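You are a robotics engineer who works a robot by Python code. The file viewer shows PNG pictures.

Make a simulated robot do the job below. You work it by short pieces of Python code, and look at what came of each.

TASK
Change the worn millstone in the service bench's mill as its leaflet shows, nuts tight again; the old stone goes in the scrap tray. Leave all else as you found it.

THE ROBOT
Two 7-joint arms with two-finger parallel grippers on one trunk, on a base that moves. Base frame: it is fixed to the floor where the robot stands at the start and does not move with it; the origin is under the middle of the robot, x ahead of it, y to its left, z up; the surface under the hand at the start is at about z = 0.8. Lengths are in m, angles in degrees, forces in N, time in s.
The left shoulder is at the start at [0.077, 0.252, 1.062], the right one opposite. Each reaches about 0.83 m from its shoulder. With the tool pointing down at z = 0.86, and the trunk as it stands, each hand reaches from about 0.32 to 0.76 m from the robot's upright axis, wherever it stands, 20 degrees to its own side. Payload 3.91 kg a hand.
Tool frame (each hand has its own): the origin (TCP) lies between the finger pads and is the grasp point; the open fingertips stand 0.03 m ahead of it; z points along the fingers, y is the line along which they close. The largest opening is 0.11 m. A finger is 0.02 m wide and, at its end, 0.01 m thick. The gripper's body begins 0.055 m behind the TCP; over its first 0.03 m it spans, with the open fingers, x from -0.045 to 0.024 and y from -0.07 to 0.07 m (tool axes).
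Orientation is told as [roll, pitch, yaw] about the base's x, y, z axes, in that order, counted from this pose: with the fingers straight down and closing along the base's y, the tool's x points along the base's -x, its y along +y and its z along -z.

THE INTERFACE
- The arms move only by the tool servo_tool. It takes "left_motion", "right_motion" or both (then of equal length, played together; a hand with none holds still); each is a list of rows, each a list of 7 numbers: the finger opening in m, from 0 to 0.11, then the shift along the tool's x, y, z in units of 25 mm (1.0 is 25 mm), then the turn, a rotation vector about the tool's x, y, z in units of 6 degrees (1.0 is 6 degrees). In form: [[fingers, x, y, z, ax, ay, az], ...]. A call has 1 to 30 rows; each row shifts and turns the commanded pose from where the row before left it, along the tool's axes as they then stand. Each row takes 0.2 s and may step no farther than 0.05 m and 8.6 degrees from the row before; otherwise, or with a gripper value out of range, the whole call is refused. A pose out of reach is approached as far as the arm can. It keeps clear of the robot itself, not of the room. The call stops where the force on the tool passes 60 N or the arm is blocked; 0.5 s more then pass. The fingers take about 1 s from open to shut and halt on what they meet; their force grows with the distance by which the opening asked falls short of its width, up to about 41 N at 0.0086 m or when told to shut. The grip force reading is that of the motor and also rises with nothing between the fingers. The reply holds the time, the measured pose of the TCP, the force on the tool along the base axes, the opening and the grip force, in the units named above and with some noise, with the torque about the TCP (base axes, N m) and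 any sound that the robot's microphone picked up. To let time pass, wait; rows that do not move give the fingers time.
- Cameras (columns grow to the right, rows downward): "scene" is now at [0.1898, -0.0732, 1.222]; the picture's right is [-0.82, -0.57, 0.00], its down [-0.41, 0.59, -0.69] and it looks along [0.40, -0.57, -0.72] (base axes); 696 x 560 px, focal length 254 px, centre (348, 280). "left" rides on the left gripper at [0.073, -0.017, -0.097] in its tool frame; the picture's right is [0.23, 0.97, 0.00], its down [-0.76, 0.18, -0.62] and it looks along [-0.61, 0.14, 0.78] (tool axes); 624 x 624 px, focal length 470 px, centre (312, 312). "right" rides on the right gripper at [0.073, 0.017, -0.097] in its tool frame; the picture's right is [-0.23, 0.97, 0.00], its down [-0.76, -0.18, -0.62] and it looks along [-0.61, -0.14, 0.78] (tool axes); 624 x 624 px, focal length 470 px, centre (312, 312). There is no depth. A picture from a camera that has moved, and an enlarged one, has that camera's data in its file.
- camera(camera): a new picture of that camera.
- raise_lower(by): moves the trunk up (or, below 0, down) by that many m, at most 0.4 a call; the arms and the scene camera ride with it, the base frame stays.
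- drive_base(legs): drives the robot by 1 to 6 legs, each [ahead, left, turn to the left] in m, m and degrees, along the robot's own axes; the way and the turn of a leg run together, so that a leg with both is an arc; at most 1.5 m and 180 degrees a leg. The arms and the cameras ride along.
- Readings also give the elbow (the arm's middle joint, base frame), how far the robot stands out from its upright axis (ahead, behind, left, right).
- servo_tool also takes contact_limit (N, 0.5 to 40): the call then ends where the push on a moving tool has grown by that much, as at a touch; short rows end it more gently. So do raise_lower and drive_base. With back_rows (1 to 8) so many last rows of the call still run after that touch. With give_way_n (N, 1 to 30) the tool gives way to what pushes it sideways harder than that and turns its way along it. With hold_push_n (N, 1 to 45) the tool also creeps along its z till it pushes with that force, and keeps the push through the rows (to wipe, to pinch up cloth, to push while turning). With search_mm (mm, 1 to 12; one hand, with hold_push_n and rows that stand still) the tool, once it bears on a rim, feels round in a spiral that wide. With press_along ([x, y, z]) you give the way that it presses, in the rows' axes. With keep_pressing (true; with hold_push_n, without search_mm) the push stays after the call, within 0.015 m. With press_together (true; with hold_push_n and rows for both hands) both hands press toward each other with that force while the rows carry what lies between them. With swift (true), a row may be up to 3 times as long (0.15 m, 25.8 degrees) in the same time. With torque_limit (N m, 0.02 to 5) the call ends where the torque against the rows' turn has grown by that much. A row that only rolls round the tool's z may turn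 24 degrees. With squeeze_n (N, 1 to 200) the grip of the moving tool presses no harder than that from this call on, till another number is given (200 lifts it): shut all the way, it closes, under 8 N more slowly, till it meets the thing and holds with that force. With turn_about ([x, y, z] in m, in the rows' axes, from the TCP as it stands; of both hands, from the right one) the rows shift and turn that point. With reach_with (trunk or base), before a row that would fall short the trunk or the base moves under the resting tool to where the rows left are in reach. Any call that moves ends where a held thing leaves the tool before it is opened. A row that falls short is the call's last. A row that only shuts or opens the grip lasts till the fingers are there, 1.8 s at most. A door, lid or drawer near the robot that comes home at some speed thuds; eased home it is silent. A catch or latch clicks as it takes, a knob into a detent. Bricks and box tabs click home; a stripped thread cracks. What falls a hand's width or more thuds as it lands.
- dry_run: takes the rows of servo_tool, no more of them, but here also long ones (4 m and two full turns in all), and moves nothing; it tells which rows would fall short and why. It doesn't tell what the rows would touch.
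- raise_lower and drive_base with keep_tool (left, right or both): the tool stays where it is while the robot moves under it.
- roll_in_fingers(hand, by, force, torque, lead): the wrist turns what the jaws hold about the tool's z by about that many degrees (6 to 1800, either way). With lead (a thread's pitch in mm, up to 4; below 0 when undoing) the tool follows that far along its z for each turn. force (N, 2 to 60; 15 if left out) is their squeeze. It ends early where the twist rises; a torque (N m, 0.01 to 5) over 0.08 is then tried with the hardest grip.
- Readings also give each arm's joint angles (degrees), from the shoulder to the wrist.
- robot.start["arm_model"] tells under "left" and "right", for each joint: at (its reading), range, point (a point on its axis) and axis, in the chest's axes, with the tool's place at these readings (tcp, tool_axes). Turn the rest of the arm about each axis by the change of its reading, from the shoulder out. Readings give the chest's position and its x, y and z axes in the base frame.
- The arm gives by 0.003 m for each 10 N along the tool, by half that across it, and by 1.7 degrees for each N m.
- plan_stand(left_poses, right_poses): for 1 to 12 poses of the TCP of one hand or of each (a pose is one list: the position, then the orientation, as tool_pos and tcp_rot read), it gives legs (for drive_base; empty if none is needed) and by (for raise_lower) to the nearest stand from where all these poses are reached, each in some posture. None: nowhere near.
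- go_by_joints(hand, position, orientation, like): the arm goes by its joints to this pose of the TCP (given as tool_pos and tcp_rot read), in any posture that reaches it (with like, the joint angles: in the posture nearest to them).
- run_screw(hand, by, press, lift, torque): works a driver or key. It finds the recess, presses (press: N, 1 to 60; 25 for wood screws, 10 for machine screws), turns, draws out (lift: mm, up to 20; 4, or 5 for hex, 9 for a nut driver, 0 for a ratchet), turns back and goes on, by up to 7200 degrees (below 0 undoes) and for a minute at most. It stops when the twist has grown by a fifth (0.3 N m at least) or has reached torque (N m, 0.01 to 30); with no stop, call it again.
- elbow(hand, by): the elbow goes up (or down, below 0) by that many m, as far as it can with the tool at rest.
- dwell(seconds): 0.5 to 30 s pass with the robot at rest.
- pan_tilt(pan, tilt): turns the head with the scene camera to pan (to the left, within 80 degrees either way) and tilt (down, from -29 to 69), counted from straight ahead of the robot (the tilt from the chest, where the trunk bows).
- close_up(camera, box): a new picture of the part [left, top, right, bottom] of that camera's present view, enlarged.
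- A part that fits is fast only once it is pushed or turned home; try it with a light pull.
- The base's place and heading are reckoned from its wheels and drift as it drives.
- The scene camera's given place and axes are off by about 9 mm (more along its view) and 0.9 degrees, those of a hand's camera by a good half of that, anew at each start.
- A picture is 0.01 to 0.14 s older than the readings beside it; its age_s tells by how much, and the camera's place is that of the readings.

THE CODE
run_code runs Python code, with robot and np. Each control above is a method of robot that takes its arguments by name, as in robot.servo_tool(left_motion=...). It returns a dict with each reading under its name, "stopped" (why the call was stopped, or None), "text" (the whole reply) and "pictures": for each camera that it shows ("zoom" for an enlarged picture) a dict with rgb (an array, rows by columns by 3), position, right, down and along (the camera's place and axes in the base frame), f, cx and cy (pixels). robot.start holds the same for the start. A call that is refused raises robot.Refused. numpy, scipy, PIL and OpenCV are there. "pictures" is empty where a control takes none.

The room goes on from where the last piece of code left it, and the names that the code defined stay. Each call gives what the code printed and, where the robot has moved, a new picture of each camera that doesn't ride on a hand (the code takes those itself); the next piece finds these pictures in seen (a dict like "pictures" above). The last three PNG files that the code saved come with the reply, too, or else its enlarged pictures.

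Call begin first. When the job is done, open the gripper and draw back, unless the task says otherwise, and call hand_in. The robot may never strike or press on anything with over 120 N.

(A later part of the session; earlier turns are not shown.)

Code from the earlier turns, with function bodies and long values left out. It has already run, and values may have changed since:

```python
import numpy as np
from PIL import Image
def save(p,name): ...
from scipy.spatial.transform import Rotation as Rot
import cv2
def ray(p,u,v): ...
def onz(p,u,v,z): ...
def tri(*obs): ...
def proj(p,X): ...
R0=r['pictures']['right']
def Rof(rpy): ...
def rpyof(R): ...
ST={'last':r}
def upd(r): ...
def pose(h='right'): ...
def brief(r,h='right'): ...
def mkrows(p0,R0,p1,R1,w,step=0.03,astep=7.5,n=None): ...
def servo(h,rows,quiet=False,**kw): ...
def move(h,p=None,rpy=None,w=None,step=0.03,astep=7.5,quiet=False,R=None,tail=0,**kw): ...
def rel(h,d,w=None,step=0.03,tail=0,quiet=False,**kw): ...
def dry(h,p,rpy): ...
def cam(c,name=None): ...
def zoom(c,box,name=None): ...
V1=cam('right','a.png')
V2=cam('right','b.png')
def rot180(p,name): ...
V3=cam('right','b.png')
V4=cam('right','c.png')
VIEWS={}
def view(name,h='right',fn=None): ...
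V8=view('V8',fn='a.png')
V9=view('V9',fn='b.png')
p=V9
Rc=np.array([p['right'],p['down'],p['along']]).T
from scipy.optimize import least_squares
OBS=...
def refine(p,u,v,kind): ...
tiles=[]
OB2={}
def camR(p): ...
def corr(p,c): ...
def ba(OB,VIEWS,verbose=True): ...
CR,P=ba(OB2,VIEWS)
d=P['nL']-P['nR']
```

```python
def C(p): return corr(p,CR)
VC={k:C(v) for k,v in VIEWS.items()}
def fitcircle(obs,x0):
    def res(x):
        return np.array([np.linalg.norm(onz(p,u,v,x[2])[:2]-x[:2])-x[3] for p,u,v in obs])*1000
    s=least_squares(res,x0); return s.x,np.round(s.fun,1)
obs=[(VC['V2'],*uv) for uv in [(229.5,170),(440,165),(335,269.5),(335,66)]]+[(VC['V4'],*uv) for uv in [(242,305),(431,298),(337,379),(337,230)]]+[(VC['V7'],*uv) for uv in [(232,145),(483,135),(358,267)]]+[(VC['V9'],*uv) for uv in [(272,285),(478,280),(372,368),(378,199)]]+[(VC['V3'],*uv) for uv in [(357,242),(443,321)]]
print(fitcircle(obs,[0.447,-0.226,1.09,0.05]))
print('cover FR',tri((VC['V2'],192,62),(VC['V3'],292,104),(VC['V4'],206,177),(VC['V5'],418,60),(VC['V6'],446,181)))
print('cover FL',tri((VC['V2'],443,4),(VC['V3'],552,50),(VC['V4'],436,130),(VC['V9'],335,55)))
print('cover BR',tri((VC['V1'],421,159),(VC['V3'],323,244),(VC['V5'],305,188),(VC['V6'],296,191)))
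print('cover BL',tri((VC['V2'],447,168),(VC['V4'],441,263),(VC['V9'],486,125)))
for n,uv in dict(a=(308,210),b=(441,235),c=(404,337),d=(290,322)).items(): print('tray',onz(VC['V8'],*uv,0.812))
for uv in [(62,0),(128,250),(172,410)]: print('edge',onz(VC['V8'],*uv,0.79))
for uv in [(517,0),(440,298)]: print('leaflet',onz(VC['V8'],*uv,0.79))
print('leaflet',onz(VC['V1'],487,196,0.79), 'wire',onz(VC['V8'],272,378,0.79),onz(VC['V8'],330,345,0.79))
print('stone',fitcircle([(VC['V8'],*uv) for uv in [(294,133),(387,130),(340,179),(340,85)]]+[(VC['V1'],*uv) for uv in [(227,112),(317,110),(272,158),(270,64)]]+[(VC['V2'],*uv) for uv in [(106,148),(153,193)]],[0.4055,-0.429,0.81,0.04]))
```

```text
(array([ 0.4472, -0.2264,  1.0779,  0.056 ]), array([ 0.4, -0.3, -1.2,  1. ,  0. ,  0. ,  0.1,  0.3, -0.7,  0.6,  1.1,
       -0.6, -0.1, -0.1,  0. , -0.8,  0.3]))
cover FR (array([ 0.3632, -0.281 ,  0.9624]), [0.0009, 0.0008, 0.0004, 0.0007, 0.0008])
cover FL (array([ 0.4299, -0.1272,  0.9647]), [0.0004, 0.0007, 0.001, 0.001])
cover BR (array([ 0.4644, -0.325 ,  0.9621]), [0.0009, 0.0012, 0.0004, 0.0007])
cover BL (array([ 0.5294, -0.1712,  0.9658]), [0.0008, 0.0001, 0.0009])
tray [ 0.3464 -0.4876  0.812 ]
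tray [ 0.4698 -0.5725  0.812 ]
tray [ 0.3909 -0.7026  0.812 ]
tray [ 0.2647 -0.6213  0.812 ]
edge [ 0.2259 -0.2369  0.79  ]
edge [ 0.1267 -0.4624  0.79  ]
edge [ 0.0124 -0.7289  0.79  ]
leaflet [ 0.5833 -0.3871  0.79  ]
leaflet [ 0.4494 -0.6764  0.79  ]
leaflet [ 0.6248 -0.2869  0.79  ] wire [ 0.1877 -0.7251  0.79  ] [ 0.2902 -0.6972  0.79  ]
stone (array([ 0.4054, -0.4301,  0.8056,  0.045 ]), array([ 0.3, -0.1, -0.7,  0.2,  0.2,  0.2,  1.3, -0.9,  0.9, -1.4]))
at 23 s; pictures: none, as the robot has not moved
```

```python
move('right',[0.38,-0.42,1.17],[0,0,-23])
r=upd(robot.raise_lower(by=0.14)); print(r['text'])
robot.pan_tilt(pan=-30,tilt=45)
upd(robot.dwell(seconds=0.5))
```

```text
t 25.4 right p [0.38, -0.4201, 1.1714] rot [0.2, 0.1, -22.9] F [-0.2, -0.1, 0.1] T [0.0, 0.0, 0.0] w 0.1102 gf 0.1 stop None ["right joints allow a turn about the tool's z of: [140.0, -220.0]"]
t: 27.6
left_tool_pos: [0.452, 0.1404, 1.2602]
left_tcp_rot: [-0.2, 0.1, 0.1]
left_force: [0.6, -0.8, 0.4]
left_ft_torque: [0.02, -0.03, 0.0]
left_width: 0.1097
left_gripper_force: 0.0
left_joint angles: [125.8, 28.8, -72.0, 91.8, 108.0, -115.1, 69.6]
left_elbow: [0.3281, 0.3883, 1.3105]
right_tool_pos: [0.3824, -0.4208, 1.31]
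right_tcp_rot: [0.1, 0.0, -23.0]
right_force: [0.6, -0.9, 0.1]
right_ft_torque: [0.03, -0.01, -0.02]
right_width: 0.1102
right_gripper_force: 0.1
right_joint angles: [11.4, 129.0, 26.4, 94.5, 130.8, -100.8, 43.3]
right_elbow: [0.0938, -0.5031, 1.4228]
trunk travel left (down, up): [-0.465, 0.049]
robot x, y, heading: [0.0007, 0.0003, 0.0]
stands out: [0.499, 0.28, 0.462, 0.58]
chest position: [0.0219, 0.0006, 1.215]
chest axes: [[0.9498, 0.0, -0.313], [0.0, 1.0, -0.0001], [0.313, 0.0001, 0.9498]]
head pan, tilt: [-19.9, 19.9]
at 29 s; pictures: scene
```

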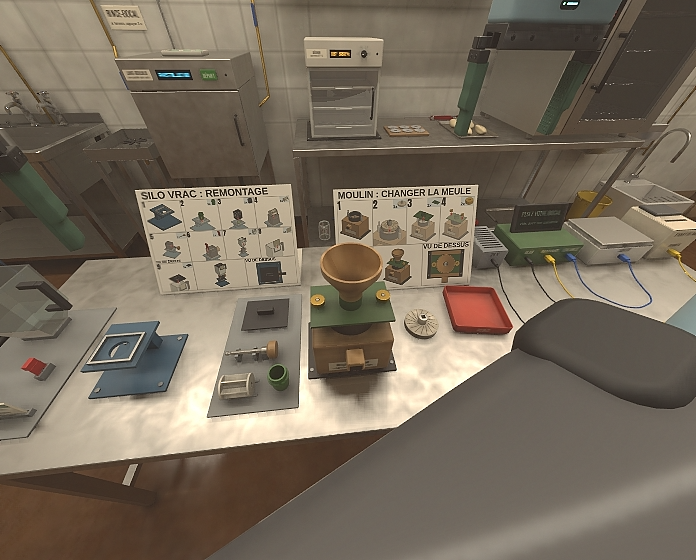

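```python
S2=seen['scene']
z=zoom('scene',[295,235,455,385],'a.png')
dry('left',[0.468,-0.177,1.09],[0,0,-23])
dry('left',[0.468,-0.177,1.09],[0,0,-60])
move('right',[0.38,-0.48,1.15],[0,0,-23])
move('left',[0.42,-0.10,1.19],[0,0,-60]); L1=view('L1','left','b.png')
print(ST['last']['left_joint angles'],ST['last']['left_elbow'])
move('left',[0.39,-0.2,1.19],[0,0,-23]); L2=view('L2','left','c.png')
print(ST['last']['left_joint angles'],ST['last']['left_elbow'])
```

```text
[0.468, -0.177, 1.09] [0, 0, -23] left hand would fall short: row 12 (row 12: the arm would meet the robot's body; short by 0.03 m and 2.0 degrees; no clear posture reaches the last pose from here; it does with the base 0.0 m ahead and -0.1 to the left; it does with the tool turned by [-14.0, 6.0, 0.0] degrees about the base axes; with reach_with the robot looks for a place from which the rows are in reach)
[0.468, -0.177, 1.09] [0, 0, -60] left hand would fall short: row 12 (row 12: the arm would meet the robot's body; short by 0.03 m and 5.0 degrees; no clear posture reaches the last pose from here; it does with the base 0.0 m ahead and -0.1 to the left; it does with the tool turned by [-4.0, -14.0, 0.0] degrees about the base axes; with reach_with the robot looks for a place from which the rows are in reach)
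t 31.1 right p [0.3819, -0.4803, 1.1512] rot [-0.2, 0.0, -23.1] F [0.7, -0.4, -0.1] T [0.0, 0.01, -0.03] w 0.1102 gf 0.0 stop None ["right joints allow a turn about the tool's z of: [150.0, -220.0]"]
t 33.3 left p [0.4192, -0.0993, 1.1883] rot [0.2, 0.5, -60.5] F [0.0, -0.2, 0.3] T [0.0, -0.04, 0.02] w 0.1097 gf 0.1 stop None ["left joints allow a turn about the tool's z of: [190.0, -160.0]"]
[128.5, -4.7, -84.6, 74.9, 108.6, -99.0, 21.6] [0.3512, 0.1942, 1.3241]
t 34.7 left p [0.4063, -0.1449, 1.1894] rot [0.3, 0.1, -43.1] F [-0.2, 0.0, 0.3] T [0.02, 0.02, -0.02] w 0.1097 gf 0.1 stop None ["left hand out of reach, approached as far as the arm can: row 3 (row 3: the arm would meet the robot's body; short by 0.014 m and 5.0 degrees)", "left joints allow a turn about the tool's z of: [210.0, -10.0]"]
[129.9, -12.6, -85.2, 67.2, 109.3, -98.1, 39.2] [0.336, 0.1522, 1.3269]
at 35 s; pictures: scene, a.png, b.png, c.png
```

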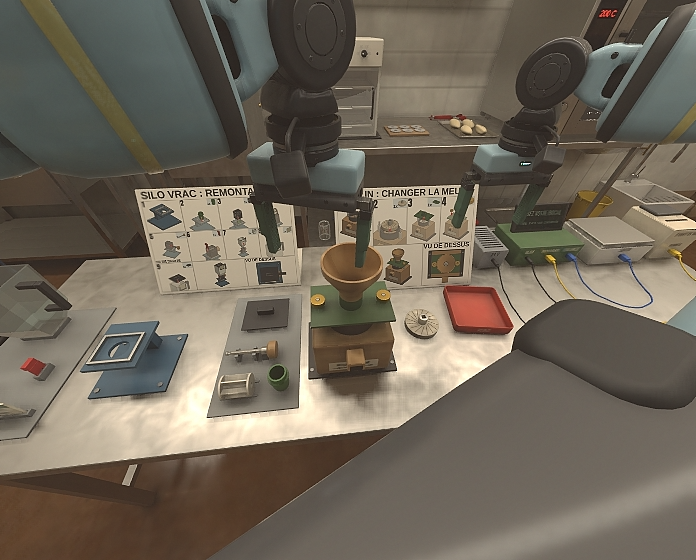

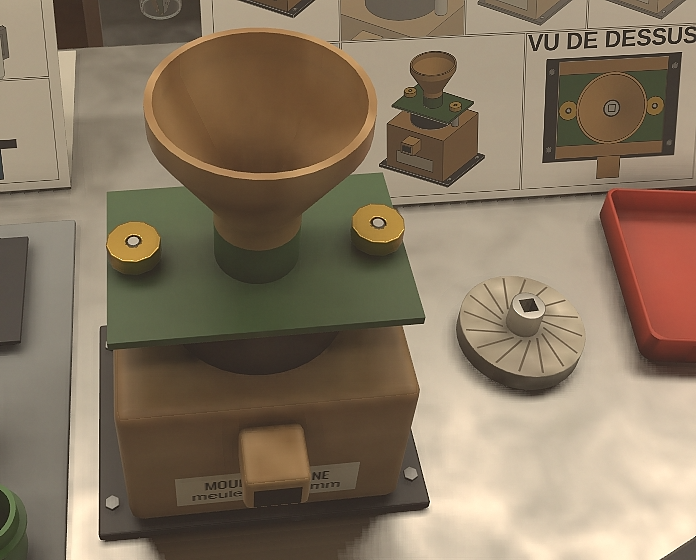

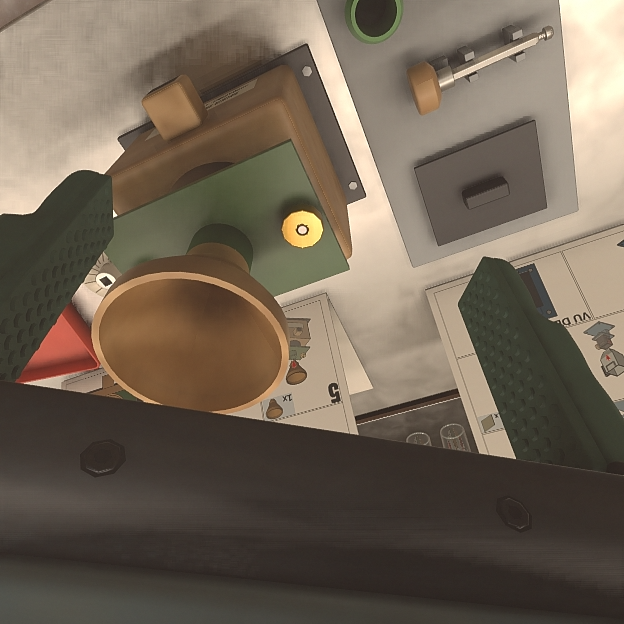

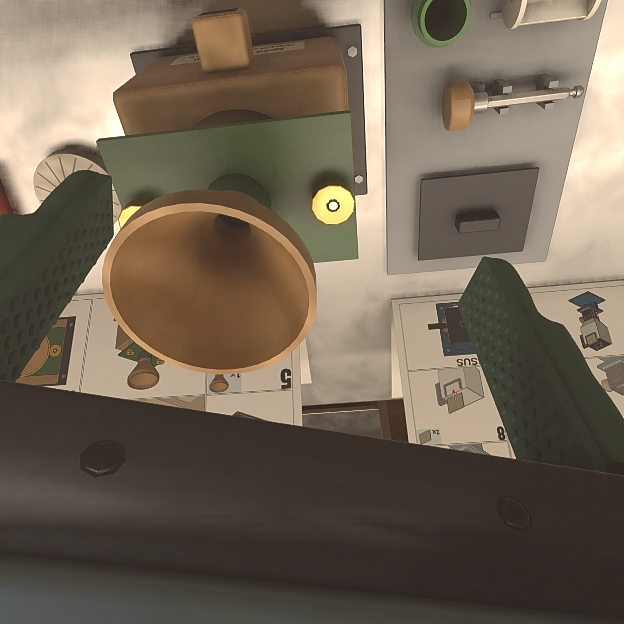

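```python
move('left',[0.42,0.06,1.19],[0,0,-20])
move('right',[0.42,-0.36,1.19],[0,0,-10])
r=upd(robot.drive_base(legs=[[0,0,-17]],contact_limit=10)); print(r['text'])
robot.pan_tilt(pan=-10,tilt=45)
upd(robot.dwell(seconds=0.5))
dry('left',[0.468,-0.177,1.09],[0,0,-23])
dry('right',[0.474,-0.164,0.96],[0,0,-23])
dry('right',[0.368,-0.596,0.82],[0,0,-23])
```

```text
t 37.1 left p [0.4188, 0.0593, 1.1884] rot [-0.3, 0.2, -20.2] F [0.3, 0.5, -0.4] T [0.0, 0.0, 0.0] w 0.1097 gf 0.1 stop None ["left joints allow a turn about the tool's z of: [230.0, -140.0]"]
t 38.6 right p [0.4171, -0.3601, 1.1896] rot [0.0, 0.0, -10.0] F [0.0, -0.3, -0.6] T [-0.02, 0.02, -0.01] w 0.1102 gf 0.0 stop None ["right joints allow a turn about the tool's z of: [140.0, -220.0]"]
t: 41.5
left_tool_pos: [0.4189, -0.066, 1.1889]
left_tcp_rot: [-0.2, 0.3, -37.1]
left_force: [-0.3, -0.5, 0.1]
left_ft_torque: [-0.01, -0.02, -0.02]
left_width: 0.1097
left_gripper_force: 0.0
left_joint angles: [129.3, 22.4, -86.6, 99.5, 111.8, -97.8, 59.0]
left_elbow: [0.4252, 0.2396, 1.3257]
right_tool_pos: [0.2949, -0.4661, 1.1887]
right_tcp_rot: [0.0, 0.1, -26.8]
right_force: [-1.2, -0.3, 1.2]
right_ft_torque: [-0.02, 0.01, 0.02]
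right_width: 0.1102
right_gripper_force: 0.0
right_joint angles: [-3.3, 128.9, 29.3, 107.2, 125.1, -82.1, 41.8]
right_elbow: [-0.0082, -0.519, 1.4075]
trunk travel left (down, up): [-0.465, 0.05]
robot x, y, heading: [-0.0003, -0.0006, -16.8]
stands out: [0.469, 0.28, 0.411, 0.583]
chest position: [0.02, -0.0063, 1.2158]
chest axes: [[0.9093, -0.2761, -0.3113], [0.2905, 0.9569, 0.0], [0.2979, -0.0905, 0.9503]]
head pan, tilt: [-29.9, 44.9]
[0.468, -0.177, 1.09] [0, 0, -23] every row is in reach
[0.474, -0.164, 0.96] [0, 0, -23] right hand would fall short: row 10, 11, 12, 13, 14 (row 10: joint 1, 2 at its end (1 is at the shoulder); short by 0.021 m and 0.0 degrees; another posture of the arm reaches the last pose; with reach_with the robot looks for a place from which the rows are in reach)
[0.368, -0.596, 0.82] [0, 0, -23] every row is in reach
at 43 s; pictures: scene
```

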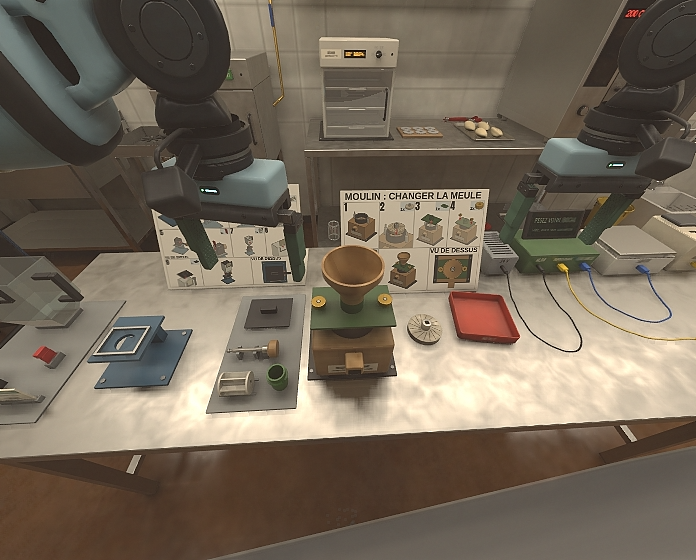

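```python
r=upd(robot.elbow(hand='right',by=-0.15)); brief(r); print(r['right_joint angles'],r['right_elbow'])
dry('right',[0.474,-0.164,0.96],[0,0,-23])
```

```text
t 45.8 right p [0.2952, -0.4661, 1.1887] rot [0.0, 0.1, -26.8] F [0.0, -0.1, 0.8] T [-0.02, 0.03, 0.0] w 0.1102 gf 0.1 stop None []
[-46.1, 114.7, 95.4, 107.0, 107.8, -111.9, 55.5] [0.034, -0.5773, 1.257]
[0.474, -0.164, 0.96] [0, 0, -23] right hand would fall short: row 10, 11, 12, 13, 14 (row 10: joint 1, 2 at its end (1 is at the shoulder); short by 0.017 m and 0.0 degrees; another posture of the arm reaches the last pose; with reach_with the robot looks for a place from which the rows are in reach)
at 46 s; pictures: scene
```

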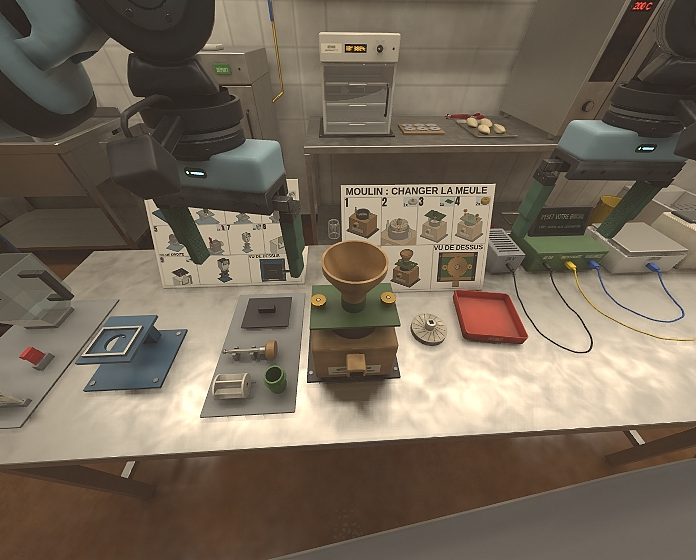

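```python
print(ST['last']['chest position'],ST['last']['trunk travel left (down, up)'])
try:
    r=upd(robot.go_by_joints(hand='right',position=[0.32,-0.47,1.17],orientation=[0,0,-23],like=[115,50,-75,100,110,-95,40])); brief(r); print(r['right_joint angles'],r['right_elbow'],r['chest position'])
except robot.Refused as e: print('refused',e)
dry('right',[0.474,-0.164,0.96],[0,0,-23])
dry('right',[0.368,-0.596,0.82],[0,0,-23])
dry('right',[0.3,-0.42,0.81],[0,0,-23])
```

```text
[0.0276, -0.0081, 1.1961] [-0.465, 0.05]
t 52.7 right p [0.3207, -0.4703, 1.1706] rot [-0.1, 0.1, -23.1] F [-0.1, 0.7, -0.5] T [-0.03, 0.07, -0.01] w 0.1102 gf 0.1 stop None []
[-59.4, 117.9, 106.3, 103.7, 101.5, -113.2, 51.0] [0.0584, -0.5718, 1.2344] [0.028, -0.0079, 1.2002]
[0.474, -0.164, 0.96] [0, 0, -23] right hand would fall short: row 10, 11, 12, 13, 14 (row 10: joint 1, 2 at its end (1 is at the shoulder); short by 0.02 m and 0.0 degrees; another posture of the arm reaches the last pose; with reach_with the robot looks for a place from which the rows are in reach)
[0.368, -0.596, 0.82] [0, 0, -23] every row is in reach
[0.3, -0.42, 0.81] [0, 0, -23] every row is in reach
at 53 s; pictures: scene
```

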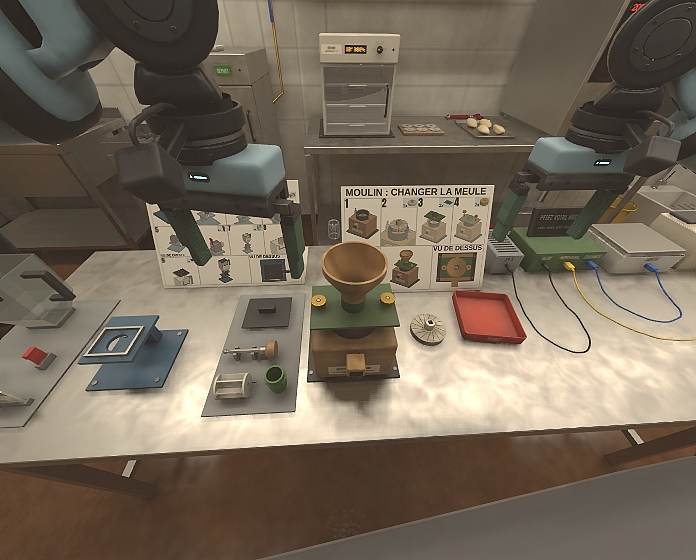

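```python
AM=robot.start['arm_model']
def fk(h,q,r=None,full=False):
    r=r or ST['last']; m=AM[h]; Rm=np.eye(3);t=np.zeros(3);pts=[]
    for i in range(7):
        a=np.array(m['axis'][i]);a=a/np.linalg.norm(a);p=np.array(m['point'][i]);pts.append(Rm@p+t)
        Ri=Rot.from_rotvec(a*np.radians(q[i]-m['at'][i])).as_matrix()
        t=t+Rm@(p-Ri@p);Rm=Rm@Ri
    Cx=np.array(r['chest axes']).T;c=np.array(r['chest position'])
    p=Cx@(Rm@np.array(m['tcp'])+t)+c;R=Cx@Rm@np.array(m['tool_axes']).T
    if full: return p,R,[Cx@x+c for x in pts]
    return p,R
def ik(h,p,rpy,like,wl=0.0005):
    R=Rof(rpy);rg=np.array(AM[h]['range'])
    def res(q):
        a,B=fk(h,q);U,_,Vt=np.linalg.svd(B);return np.r_[(a-p)*100,Rot.from_matrix(R.T@U@Vt).as_rotvec()*30,(q-like)*wl]
    s=least_squares(res,np.clip(like,rg[:,0]+2.1,rg[:,1]-2.1),bounds=(rg[:,0]+2,rg[:,1]-2));return np.round(s.x,1),round(float(np.linalg.norm(s.fun[:6])),3)
print(fk('right',ST['last']['right_joint angles'])[0],pose()[0])
like=np.array([100,50,-70,100,100,-95,40.])
for p in [[0.32,-0.47,1.17],[0.3,-0.5,1.08],[0.3,-0.5,1.0],[0.36,-0.42,1.05],[0.474,-0.164,0.96],[0.474,-0.164,1.08],[0.42,-0.29,0.97],[0.368,-0.596,0.82]]:
    print(p,ik('right',np.array(p),[0,0,-23],like))
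```

```text
[ 0.3219 -0.4696  1.1697] [ 0.3207 -0.4703  1.1706]
[0.32, -0.47, 1.17] (array([ 121.2,   62.5,  -74.3,  104.1,  101.7, -113. ,   50.8]), 0.0)
[0.3, -0.5, 1.08] (array([ 104.2,   70.8,  -68.9,  110.1,   93.3, -105. ,   45.6]), 0.0)
[0.3, -0.5, 1.0] (array([ 96.1,  72.3, -73.5, 111.8,  87. , -94.1,  44.9]), 0.0)
[0.36, -0.42, 1.05] (array([ 103.5,   56.5,  -72.9,  108.4,   89.9, -101.9,   57.4]), 0.0)
[0.474, -0.164, 0.96] (array([100. ,  13.5, -83.1,  85.5,  79.4, -93.6,  77.2]), 0.0)
[0.474, -0.164, 1.08] (array([ 112.2,   12.7,  -79. ,   84.3,   90.5, -101.5,   77.9]), 0.0)
[0.42, -0.29, 0.97] (array([ 98.2,  35.6, -79.5, 102. ,  80.9, -95.2,  71.2]), 0.0)
[0.368, -0.596, 0.82] (array([ 84.2,  56.7, -81.4,  71.9,  80.4, -72.8,  21.7]), 0.0)
at 53 s; pictures: none, as the robot has not moved
```

```python
move('right',[0.28,-0.54,1.09],[0,0,-23]); print(ST['last']['right_joint angles'],ST['last']['right_elbow'])
q,e=ik('right',np.array([0.28,-0.54,1.08]),[0,0,-23],np.array([100,70,-70,100,100,-95,40.]));print(q,e)
try:
    r=upd(robot.go_by_joints(hand='right',position=[0.28,-0.54,1.08],orientation=[0,0,-23],like=[float(x) for x in q])); brief(r); print(r['right_joint angles'],r['right_elbow'],r['chest position'])
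except robot.Refused as e: print('refused',e)
dry('right',[0.474,-0.164,0.96],[0,0,-23])
```

```text
t 54.1 right p [0.2797, -0.5407, 1.0896] rot [0.0, 0.1, -23.0] F [-0.3, 0.5, 0.2] T [0.01, -0.03, -0.04] w 0.1102 gf 0.1 stop None ["right joints allow a turn about the tool's z of: [130.0, -210.0]"]
[-57.6, 104.6, 83.6, 106.1, 96.0, -96.8, 37.1] [-0.0254, -0.5851, 1.2376]
[ 100.6   74.9  -72.1  106.2   91.4 -101.3   37.2] 0.0
t 60.6 right p [0.2807, -0.5398, 1.081] rot [0.2, 0.0, -23.1] F [0.3, 0.4, -0.1] T [0.04, 0.0, 0.03] w 0.1102 gf 0.1 stop None []
[-67.3, 103.7, 100.7, 107.6, 94.5, -102.0, 38.1] [-0.0184, -0.5883, 1.2019] [0.0261, -0.0084, 1.2002]
[0.474, -0.164, 0.96] [0, 0, -23] right hand would fall short: row 11, 12, 13, 14, 15 (row 11: joint 1, 2 at its end (1 is at the shoulder); short by 0.005 m and 0.0 degrees; another posture of the arm reaches the last pose; with reach_with the robot looks for a place from which the rows are in reach)
at 61 s; pictures: scene
```

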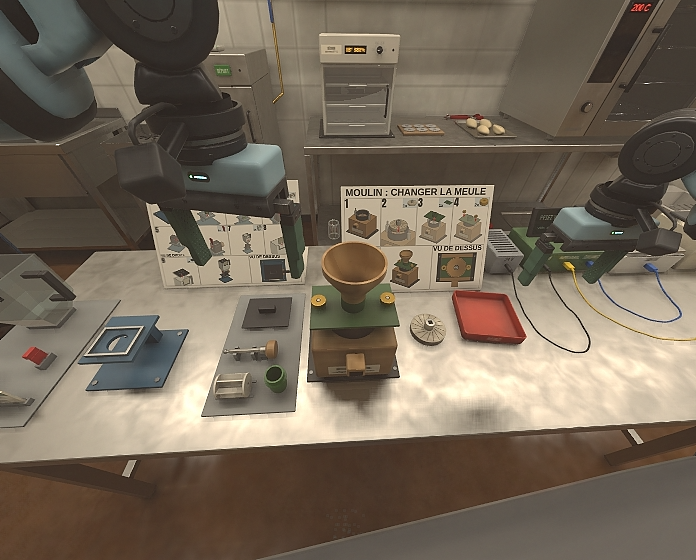

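```python
def J(h='right'): print(ST['last'][h+'_joint angles'],ST['last'][h+'_elbow'],ST['last']['chest position'])
move('right',[0.15,-0.55,1.0],[0,0,-23]); J()
r=upd(robot.elbow(hand='right',by=-0.12)); brief(r); J()
dry('right',[0.474,-0.164,0.96],[0,0,-23])
```

```text
t 63.0 right p [0.1505, -0.5501, 0.9995] rot [-0.5, 0.0, -22.7] F [-0.9, 0.7, -1.0] T [0.02, -0.03, 0.03] w 0.1102 gf 0.0 stop None ["right joints allow a turn about the tool's z of: [140.0, -200.0]"]
[-53.1, 78.0, 77.2, 126.4, 88.6, -94.0, 30.6] [-0.1559, -0.5615, 1.1705] [0.0281, -0.0083, 1.1946]
t 65.2 right p [0.1503, -0.55, 0.9992] rot [-0.5, 0.1, -22.7] F [0.4, -0.3, 0.2] T [0.02, -0.01, -0.02] w 0.1102 gf 0.0 stop None ['right hand out of reach, approached as far as the arm can: row 1']
[-0.6, 67.0, 37.1, 126.4, 79.6, -113.3, 28.5] [-0.1348, -0.5528, 1.0734] [0.0294, -0.0089, 1.1941]
[0.474, -0.164, 0.96] [0, 0, -23] right hand would fall short: row 14, 15, 16, 17 (row 14: joint 1, 2 at its end (1 is at the shoulder); short by 0.023 m and 0.0 degrees; another posture of the arm reaches the last pose; with reach_with the robot looks for a place from which the rows are in reach)
at 65 s; pictures: scene
```

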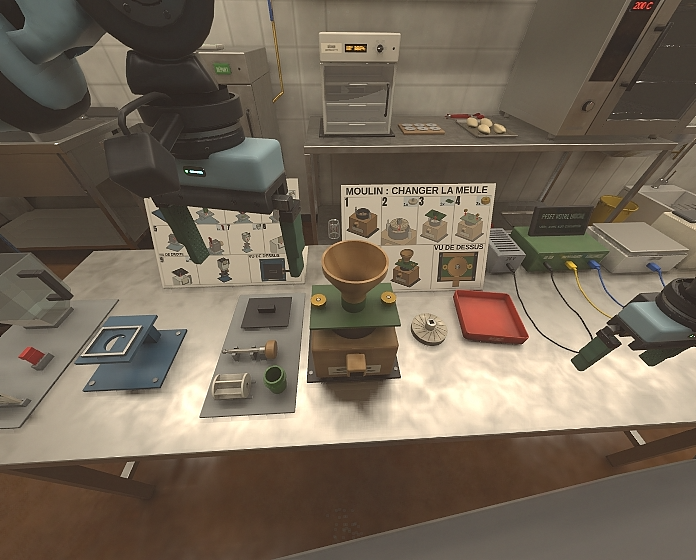

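```python
move('right',[0.21,-0.53,0.96],[0,0,-23]); J()
r=upd(robot.elbow(hand='right',by=-0.06)); J()
move('right',[0.27,-0.49,0.96],[0,0,-23]); J()
dry('right',[0.474,-0.164,0.96],[0,0,-23])
```

```text
t 66.4 right p [0.2106, -0.5308, 0.96] rot [0.5, -0.1, -23.2] F [-0.3, 0.1, 0.2] T [0.02, 0.02, 0.0] w 0.1102 gf 0.0 stop None ["right joints allow a turn about the tool's z of: [130.0, -210.0]"]
[2.1, 95.6, 6.4, 121.0, 88.9, -76.8, 38.6] [-0.0886, -0.5814, 1.2216] [0.0262, -0.0077, 1.2022]
[-0.5, 91.7, 12.6, 121.4, 87.1, -81.4, 38.3] [-0.0922, -0.5811, 1.1941] [0.0275, -0.0089, 1.1978]
t 69.4 right p [0.268, -0.4893, 0.961] rot [0.0, 0.1, -23.3] F [-0.2, -0.9, 0.1] T [0.0, -0.02, 0.0] w 0.1102 gf 0.1 stop None ["right joints allow a turn about the tool's z of: [140.0, -220.0]"]
[-20.0, 116.3, 21.9, 118.4, 98.1, -61.9, 46.8] [0.0078, -0.5688, 1.2928] [0.0283, -0.0085, 1.1969]
[0.474, -0.164, 0.96] [0, 0, -23] right hand would fall short: row 10, 11, 12, 13 (row 10: joint 1, 2 at its end (1 is at the shoulder); short by 0.029 m and 0.0 degrees; another posture of the arm reaches the last pose; with reach_with the robot looks for a place from which the rows are in reach)
at 69 s; pictures: scene
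```

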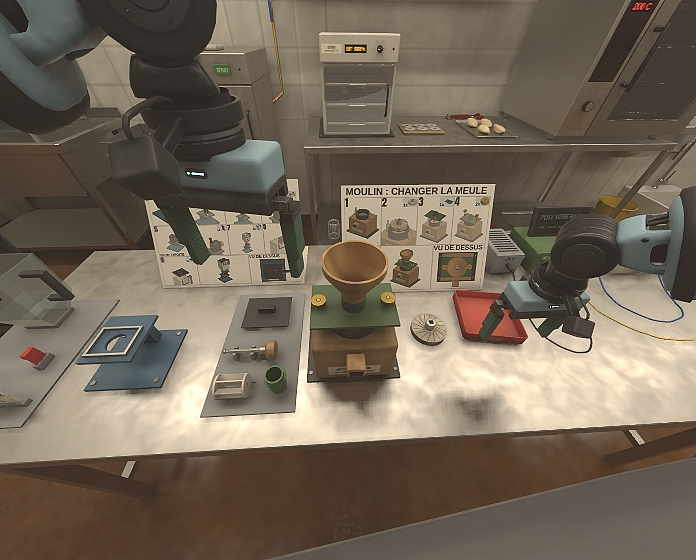

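```python
move('right',[0.15,-0.55,0.96],[0,0,-23]); J()
r=upd(robot.elbow(hand='right',by=-0.15)); J()
q,e=ik('right',np.array([0.27,-0.46,0.96]),[0,0,-23],np.array([70,45,-45,110,70,-105,50.]));print(q,e)
if ST['last']['right_joint angles'][1]<75:
    r=upd(robot.go_by_joints(hand='right',position=[0.27,-0.46,0.96],orientation=[0,0,-23],like=[float(x) for x in q])); brief(r); J()
dry('right',[0.474,-0.164,0.96],[0,0,-23])
```

```text
t 71.0 right p [0.151, -0.5505, 0.9601] rot [-0.1, -0.3, -22.7] F [-0.3, 0.3, -0.4] T [0.0, -0.02, -0.01] w 0.1102 gf 0.0 stop None ["right joints allow a turn about the tool's z of: [150.0, -200.0]"]
[-10.1, 67.8, 33.8, 125.1, 75.0, -102.2, 27.3] [-0.1543, -0.5465, 1.0924] [0.0241, -0.0077, 1.2064]
[4.2, 56.9, 28.8, 124.9, 67.4, -115.2, 22.5] [-0.1322, -0.5243, 1.0287] [0.0242, -0.0075, 1.2067]
[ 60.   68.  -41.  121.   76.3 -99.7  50.4] 0.0
t 75.0 right p [0.2698, -0.4602, 0.9594] rot [0.0, 0.0, -23.0] F [-0.5, -0.6, 0.1] T [-0.01, 0.01, -0.01] w 0.1102 gf 0.1 stop None []
[58.4, 67.3, -39.1, 121.0, 75.8, -100.6, 50.2] [-0.0131, -0.5704, 1.103] [0.0227, -0.0081, 1.2061]
[0.474, -0.164, 0.96] [0, 0, -23] every row is in reach
at 75 s; pictures: scene
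```

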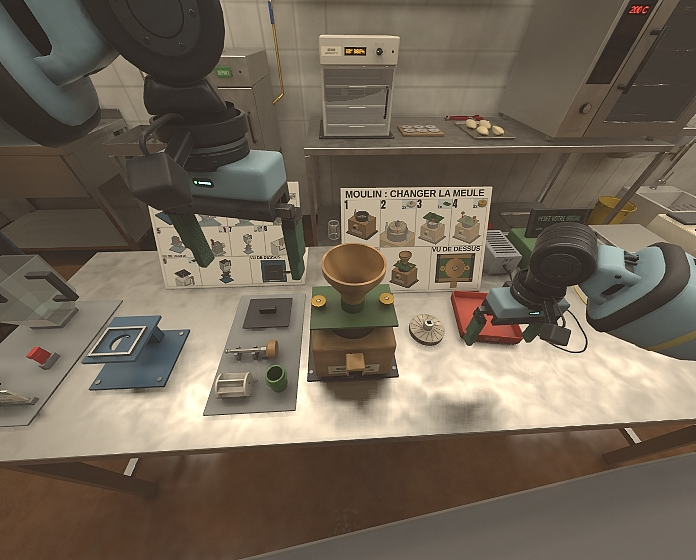

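```python
move('left',[0.46,0.04,1.17],[0,0,-30])
move('right',[0.36,-0.42,1.05],[0,0,-23]); J()
A1=view('A1',fn='a.png')
move('right',[0.37,-0.40,1.07],[0,0,66.6]); J()
A2=view('A2',fn='b.png')
Rs=Rof([0,0,66.6])@Rot.from_euler('y',-35,degrees=True).as_matrix(); print(Rs[:,2],rpyof(Rs))
```

```text
t 76.3 left p [0.4606, 0.0417, 1.1716] rot [0.2, 0.0, -29.9] F [-0.1, -0.5, 0.0] T [-0.04, 0.02, 0.02] w 0.1097 gf 0.1 stop None ["left joints allow a turn about the tool's z of: [230.0, -140.0]"]
t 77.8 right p [0.3608, -0.4188, 1.0496] rot [0.0, 0.0, -23.0] F [0.1, 0.3, -1.1] T [0.01, 0.02, -0.02] w 0.1102 gf 0.0 stop None ["right joints allow a turn about the tool's z of: [110.0, -220.0]"]
[92.1, 53.9, -63.7, 107.0, 84.6, -105.3, 56.3] [0.0972, -0.5568, 1.1606] [0.0207, -0.0065, 1.2158]
t 81.0 right p [0.3703, -0.4023, 1.0706] rot [0.1, 0.1, 66.9] F [-0.3, 1.1, 0.4] T [0.01, -0.02, 0.01] w 0.1102 gf 0.0 stop None ["right joints allow a turn about the tool's z of: [200.0, -140.0]"]
[99.5, 51.8, -69.3, 106.0, 88.5, -104.8, -30.6] [0.1131, -0.5487, 1.1833] [0.0194, -0.0057, 1.2143]
[ 0.2278  0.5264 -0.8192] [  0.  -35.   66.6]
at 81 s; pictures: scene, a.png, b.png
```

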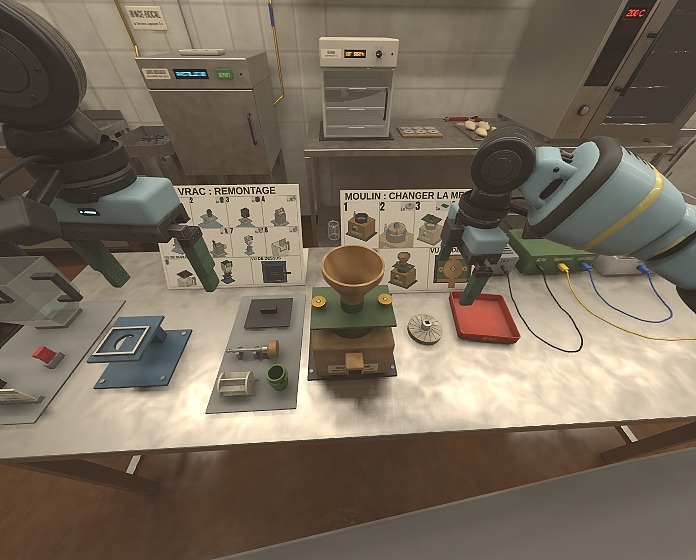

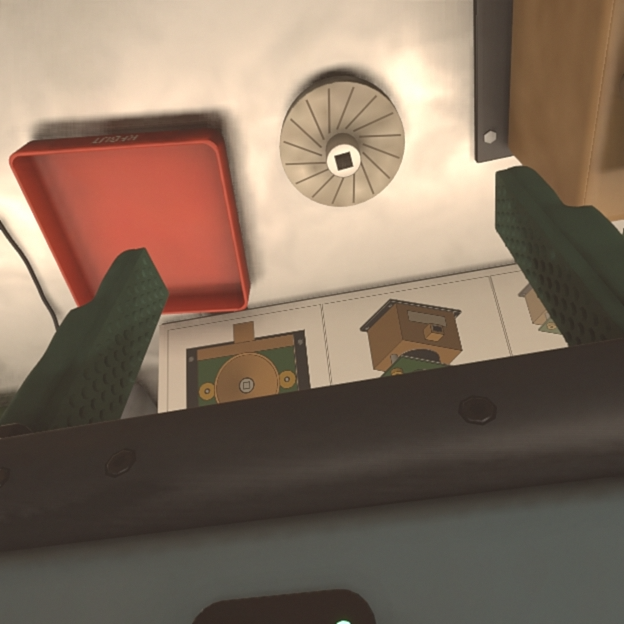

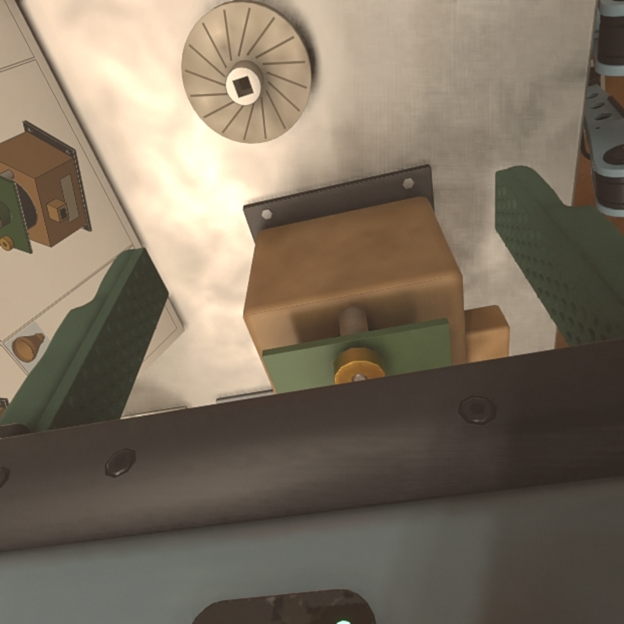

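```python
dry('right',[0.385,-0.37,1.04],[0,-50,66.6])
move('right',[0.385,-0.37,1.04],[0,-50,66.6]); J()
A3=view('A3',fn='a.png')
for vn in ['A1','A2','A3']:
    print(vn,{k:np.round(proj(C(VIEWS[vn]),v),1) for k,v in P.items()})
```

```text
[0.385, -0.37, 1.04] [0, -50, 66.6] every row is in reach
t 83.3 right p [0.3851, -0.3676, 1.0408] rot [-0.1, -50.0, 67.0] F [-0.1, 0.1, 0.0] T [0.01, 0.0, -0.04] w 0.1102 gf 0.1 stop None ["right joints allow a turn about the tool's z of: [230.0, -120.0]"]
[74.6, 63.4, -54.7, 104.1, 116.1, -65.1, -54.8] [0.0275, -0.5713, 1.1281] [0.0194, -0.0058, 1.2144]
A1 {'bBL': array([793.5,  70.8]), 'bBR': array([487.4, 136. ]), 'bFL': array([ 888.2, -185.8]), 'bFR': array([489.4, -73.2]), 'nL': array([1218.6,   15.9]), 'nR': array([727.9, 118.1]), 'st': array([341.5, 159.5])}
A2 {'bBL': array([318.6, 373.4]), 'bBR': array([266.1, 211.6]), 'bFL': array([429.8, 354.1]), 'bFR': array([408.4, 180.8]), 'nL': array([389.7, 500.9]), 'nR': array([359.7, 376.9]), 'st': array([242.8,  82.8])}
A3 {'bBL': array([241. ,  54.4]), 'bBR': array([  99.6, -216.8]), 'bFL': array([384.8,  15.7]), 'bFR': array([ 383.8, -317.6]), 'nL': array([343.3, 236.7]), 'nR': array([321.1, 185.3]), 'st': array([-115.4, -721.3])}
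at 84 s; pictures: scene, a.png
```

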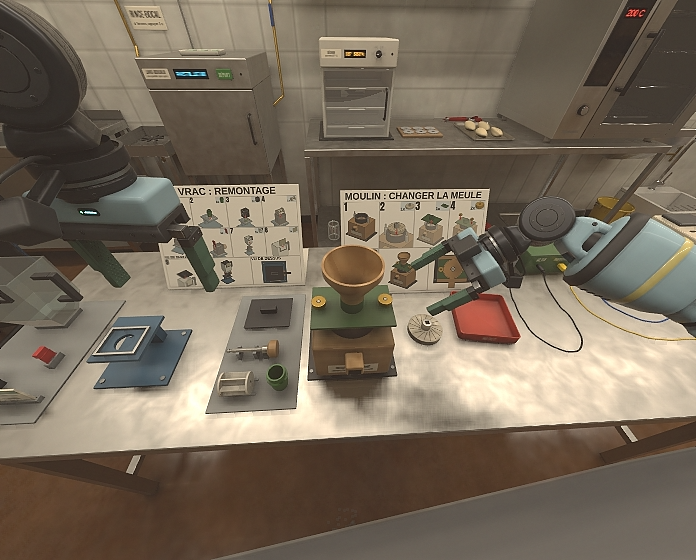

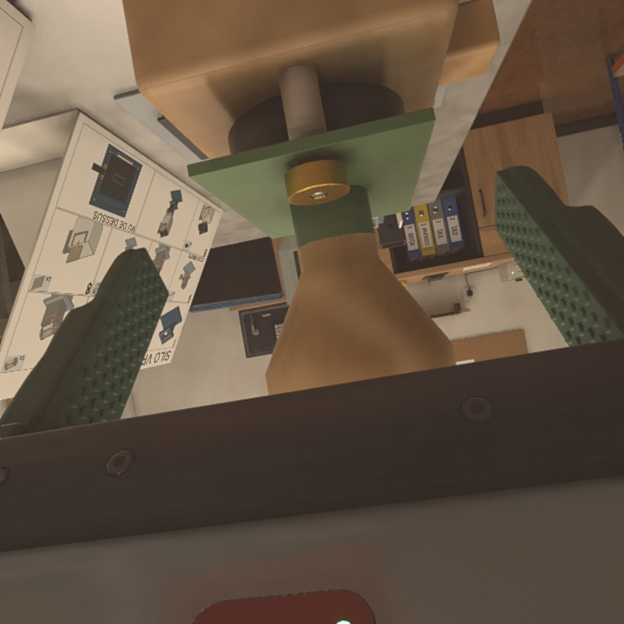

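```python
move('right',[0.385,-0.37,1.10],[0,-45,66.6])
A4=view('A4',fn='a.png')
move('right',[0.37,-0.30,1.16],[0,0,-10])
move('right',[0.36,-0.21,1.16],[0,0,-23]); J()
A5=view('A5',fn='b.png')
move('right',[0.38,-0.33,1.15],[0,0,-23]); J()
A6=view('A6',fn='c.png')
for vn in ['A4','A5','A6']:
    print(vn,{k:np.round(proj(C(VIEWS[vn]),v),1) for k,v in P.items()})
```

```text
t 84.5 right p [0.3845, -0.3712, 1.0994] rot [0.1, -44.8, 66.7] F [0.8, -0.1, -0.7] T [0.02, 0.02, 0.01] w 0.1102 gf 0.1 stop None ["right joints allow a turn about the tool's z of: [220.0, -130.0]"]
t 88.0 right p [0.3692, -0.3005, 1.1604] rot [-0.5, -0.2, -10.1] F [-0.7, -0.4, 0.0] T [0.01, 0.01, -0.01] w 0.1102 gf 0.1 stop None ["right joints allow a turn about the tool's z of: [110.0, -230.0]"]
t 89.3 right p [0.3592, -0.2092, 1.1606] rot [0.3, 0.4, -22.8] F [0.5, 0.6, 0.1] T [0.02, 0.0, -0.01] w 0.1102 gf 0.0 stop None ["right joints allow a turn about the tool's z of: [90.0, -260.0]"]
[124.2, 29.7, -83.5, 108.8, 108.2, -98.5, 87.3] [0.2027, -0.471, 1.2963] [0.0193, -0.0062, 1.2147]
t 91.4 right p [0.3806, -0.3313, 1.1497] rot [-0.1, -0.1, -23.3] F [-0.3, 0.9, 0.6] T [0.02, 0.02, -0.02] w 0.1102 gf 0.0 stop None ["right joints allow a turn about the tool's z of: [100.0, -240.0]"]
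[121.7, 43.3, -84.7, 103.9, 103.0, -101.5, 68.8] [0.1493, -0.5235, 1.2717] [0.021, -0.0063, 1.2137]
A4 {'bBL': array([240.6,  30.6]), 'bBR': array([ 111.6, -257.7]), 'bFL': array([374.8,  -6.9]), 'bFR': array([ 358.4, -348.8]), 'nL': array([333.5, 188.4]), 'nR': array([302.4,  87.4]), 'st': array([ -54.3, -731.8])}
A5 {'bBL': array([456.5, 184.3]), 'bBR': array([272. , 220.7]), 'bFL': array([450.7,  53.4]), 'bFR': array([236.4, 104.6]), 'nL': array([474.6, 217.8]), 'nR': array([272.1, 257.3]), 'st': array([165.8, 239.6])}
A6 {'bBL': array([581.5,  88.6]), 'bBR': array([360. , 138.7]), 'bFL': array([601.1, -88.7]), 'bFR': array([334.8, -13.6]), 'nL': array([686.7,  69.5]), 'nR': array([418.9, 130.3]), 'st': array([242.1, 157.3])}
at 92 s; pictures: scene, a.png, b.png, c.png
```

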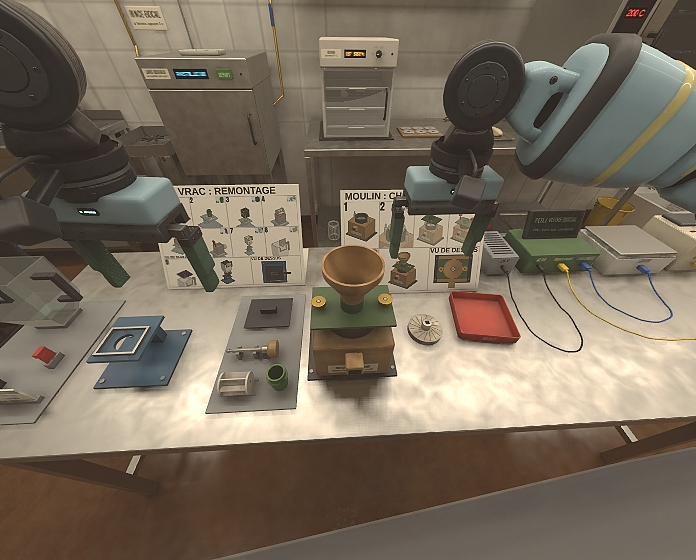

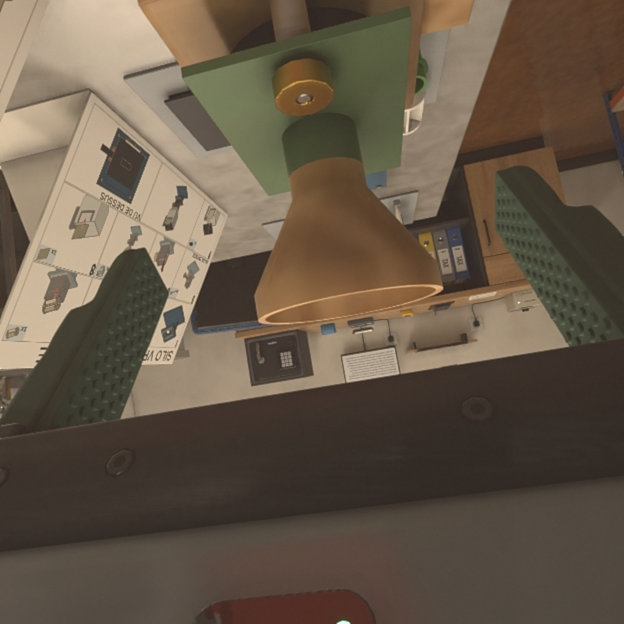

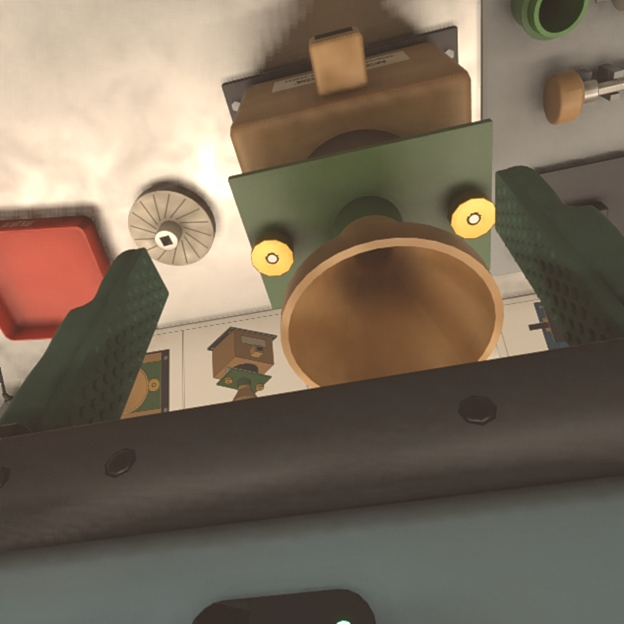

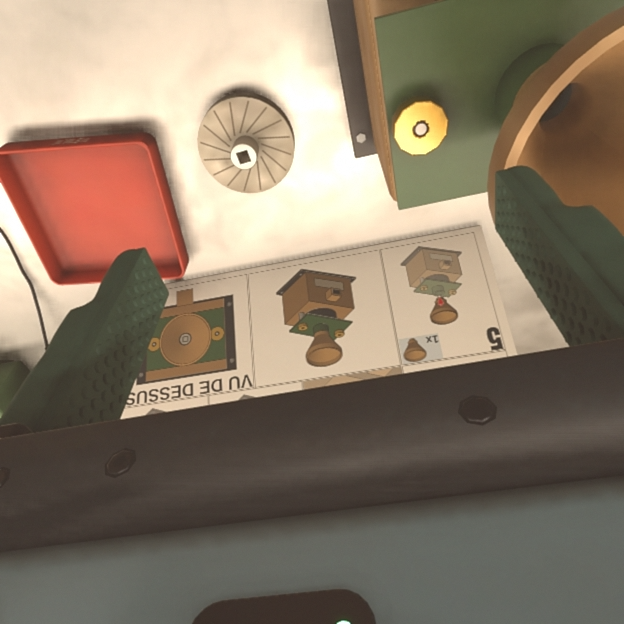

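```python
NEW={'A1':dict(st=(344,161),bBR=(490,137)),
'A2':dict(st=(242.5,86),bBR=(266.5,214),bFR=(408.5,183)),
'A5':dict(nR=(272,258),nL=(473.5,218),st=(165.5,240)),
'A6':dict(nR=(420.5,129),st=(243.5,156.5),bBR=(361,138))}
for vn,o in NEW.items():
    OB2[vn]={k:refine(VIEWS[vn],u,v,k[0])[0] for k,(u,v) in o.items()}
OB2['A3']=dict(nR=(319,195.5)); OB2['A4']=dict(nR=(304.5,99))
def xf(p,t):
    Rz=Rot.from_euler('z',t[2]).as_matrix(); q=dict(p); q['position']=Rz@np.array(p['position'])+[t[0],t[1],0]
    for k in ('right','down','along'): q[k]=Rz@np.array(p[k])
    return q
def ba2(OB,VIEWS,X0d):
    names=sorted({k for o in OB.values() for k in o}); X0=np.array([X0d[k] for k in names]); vs=list(OB)
    def res(x):
        c=x[:6];t=x[6:9];X=x[9:9+3*len(names)].reshape(-1,3);E=x[9+3*len(names):].reshape(-1,6);out=[]
        for i,v in enumerate(vs):
            q=corr(corr(VIEWS[v],c),E[i])
            if v[0] in 'RV': q=xf(q,t)
            for k,uv in OB[v].items(): out+=list((proj(q,X[names.index(k)])-uv)/0.3)
        out+=list(c[:3]/0.004)+list(c[3:]/0.008)+list(t/0.01)
        out+=list((E[:,:3]/0.0005).ravel())+list((E[:,3:]/0.0015).ravel())
        out+=list((X-X0).ravel()/0.1)
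        return np.array(out)
    s=least_squares(res,np.r_[np.zeros(9),X0.ravel(),np.zeros(6*len(vs))])
    sd=np.sqrt(np.diag(np.linalg.inv(s.jac.T@s.jac))); X=s.x[9:9+3*len(names)].reshape(-1,3)
    print('cost',s.cost,'c',s.x[:9],'sd',sd[:9])
    for i,k in enumerate(names): print(k,X[i],sd[9+3*i:12+3*i])
    return s.x[:6],s.x[6:9],dict(zip(names,X))
CR,TT,P=ba2(OB2,VIEWS,P)
d=P['nL']-P['nR'];print(np.linalg.norm(d),np.degrees(np.arctan2(d[1],d[0]))-90,(P['nL']+P['nR'])/2)
VC={k:(xf(C(v),TT) if k[0] in 'RV' else C(v)) for k,v in VIEWS.items() if k[0]!='L'}
MC=((P['nL']+P['nR'])/2)[:2]
def rz(p,u,v,c):
    o,d=ray(p,u,v); t=((np.array(c[:2])-o[:2])@d[:2])/(d[:2]@d[:2]); x=o+t*d; return np.round([np.linalg.norm(x[:2]-c[:2]),x[2]],4)
for uv in [(257,320),(443,288),(256,296),(437,264),(292,198),(366,186),(287,175),(361,160),(283,140),(357,125)]: print(uv,rz(VC['A4'],*uv,MC))
for uv in [(285,178),(346,168),(288,199),(351,189)]: print('nut',uv,rz(VC['A3'],*uv,P['nR']))
print('cover FR',tri((VC['V3'],292,104),(VC['V4'],206,177),(VC['V5'],418,60),(VC['V6'],446,181),(VC['A3'],434,119),(VC['A5'],229,181)))
print('cover BR',tri((VC['V1'],421,159),(VC['V3'],323,244),(VC['V5'],305,188),(VC['V6'],296,191),(VC['A3'],191,176),(VC['A4'],183,77)))
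```

```text
cost 13.467839053588836 c [-0.0021  0.002  -0.0057 -0.0022  0.0024  0.0015  0.0005 -0.0001  0.0017] sd [0.0006 0.0011 0.0009 0.0021 0.0019 0.0022 0.0006 0.0008 0.0016]
bBL [ 0.5409 -0.161   0.8102] [0.0242 0.0173 0.0955]
bBR [ 0.4649 -0.3379  0.8092] [0.0006 0.0005 0.0017]
bFL [ 0.4306 -0.1137  0.8104] [0.0262 0.0045 0.0964]
bFR [ 0.3544 -0.2902  0.8092] [0.0004 0.0006 0.0015]
nL [ 0.4753 -0.1633  0.9867] [0.0008 0.0007 0.0018]
nR [ 0.4208 -0.2881  0.9877] [0.0004 0.0005 0.001 ]
st [ 0.4067 -0.4281  0.8387] [0.0005 0.0005 0.0016]
0.13615397211281233 -23.60029362537682 [ 0.4481 -0.2257  0.9872]
(257, 320) [0.0554 1.0844]
(443, 288) [0.0567 1.0849]
(256, 296) [0.0539 1.07  ]
(437, 264) [0.0561 1.0705]
(292, 198) [0.0227 1.0113]
(366, 186) [0.024  1.0129]
(287, 175) [0.0234 0.9959]
(361, 160) [0.0239 0.9958]
(283, 140) [0.0223 0.9725]
(357, 125) [0.0254 0.9729]
nut (285, 178) [0.0153 0.9768]
nut (346, 168) [0.0133 0.9777]
nut (288, 199) [0.0157 0.9868]
nut (351, 189) [0.0138 0.9878]
cover FR (array([ 0.365 , -0.2806,  0.9701]), [0.0017, 0.001, 0.0005, 0.0002, 0.0013, 0.0016])
cover BR (array([ 0.4645, -0.3241,  0.971 ]), [0.001, 0.0017, 0.0006, 0.0012, 0.0006, 0.001])
at 92 s; pictures: none, as the robot has not moved
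```

```python
YAW=-23.6
ex=np.array([np.cos(np.radians(YAW)),np.sin(np.radians(YAW)),0]); ey=np.array([-ex[1],ex[0],0]); ez=np.array([0,0,1.])
def M(a,b,z): return np.array([MC[0],MC[1],0])+a*ex+b*ey+z*ez
move('right',[0.34,-0.42,1.10],[0,0,-23])
move('left',M(0,0.0535,1.16),[0,0,YAW],w=0.03)
move('left',M(0,0.0535,1.125),[0,0,YAW],w=0.03,step=0.012,tail=2); J('left')
L3=view('L3','left','a.png')
z=zoom('scene',[305,205,405,315],'b.png')
```

```text
t 93.1 right p [0.3408, -0.4202, 1.0997] rot [0.0, -0.2, -22.7] F [0.8, 0.8, -0.2] T [0.01, -0.01, -0.01] w 0.1102 gf 0.0 stop None ["right joints allow a turn about the tool's z of: [110.0, -230.0]"]
t 95.2 left p [0.4695, -0.1784, 1.1622] rot [-0.2, 0.2, -23.3] F [-0.5, -0.6, -0.5] T [0.0, -0.01, -0.01] w 0.0302 gf 0.1 stop None ["left joints allow a turn about the tool's z of: [230.0, -130.0]"]
t 96.4 left p [0.4687, -0.1764, 1.1261] rot [-0.2, -0.2, -23.7] F [-0.1, 0.5, 0.6] T [0.0, -0.04, -0.04] w 0.0302 gf 0.0 stop None ["left joints allow a turn about the tool's z of: [230.0, -130.0]"]
[126.0, 3.7, -97.1, 73.4, 108.5, -89.3, 61.5] [0.4144, 0.1293, 1.3061] [0.02, -0.0068, 1.215]
at 97 s; pictures: scene, a.png, b.png
```

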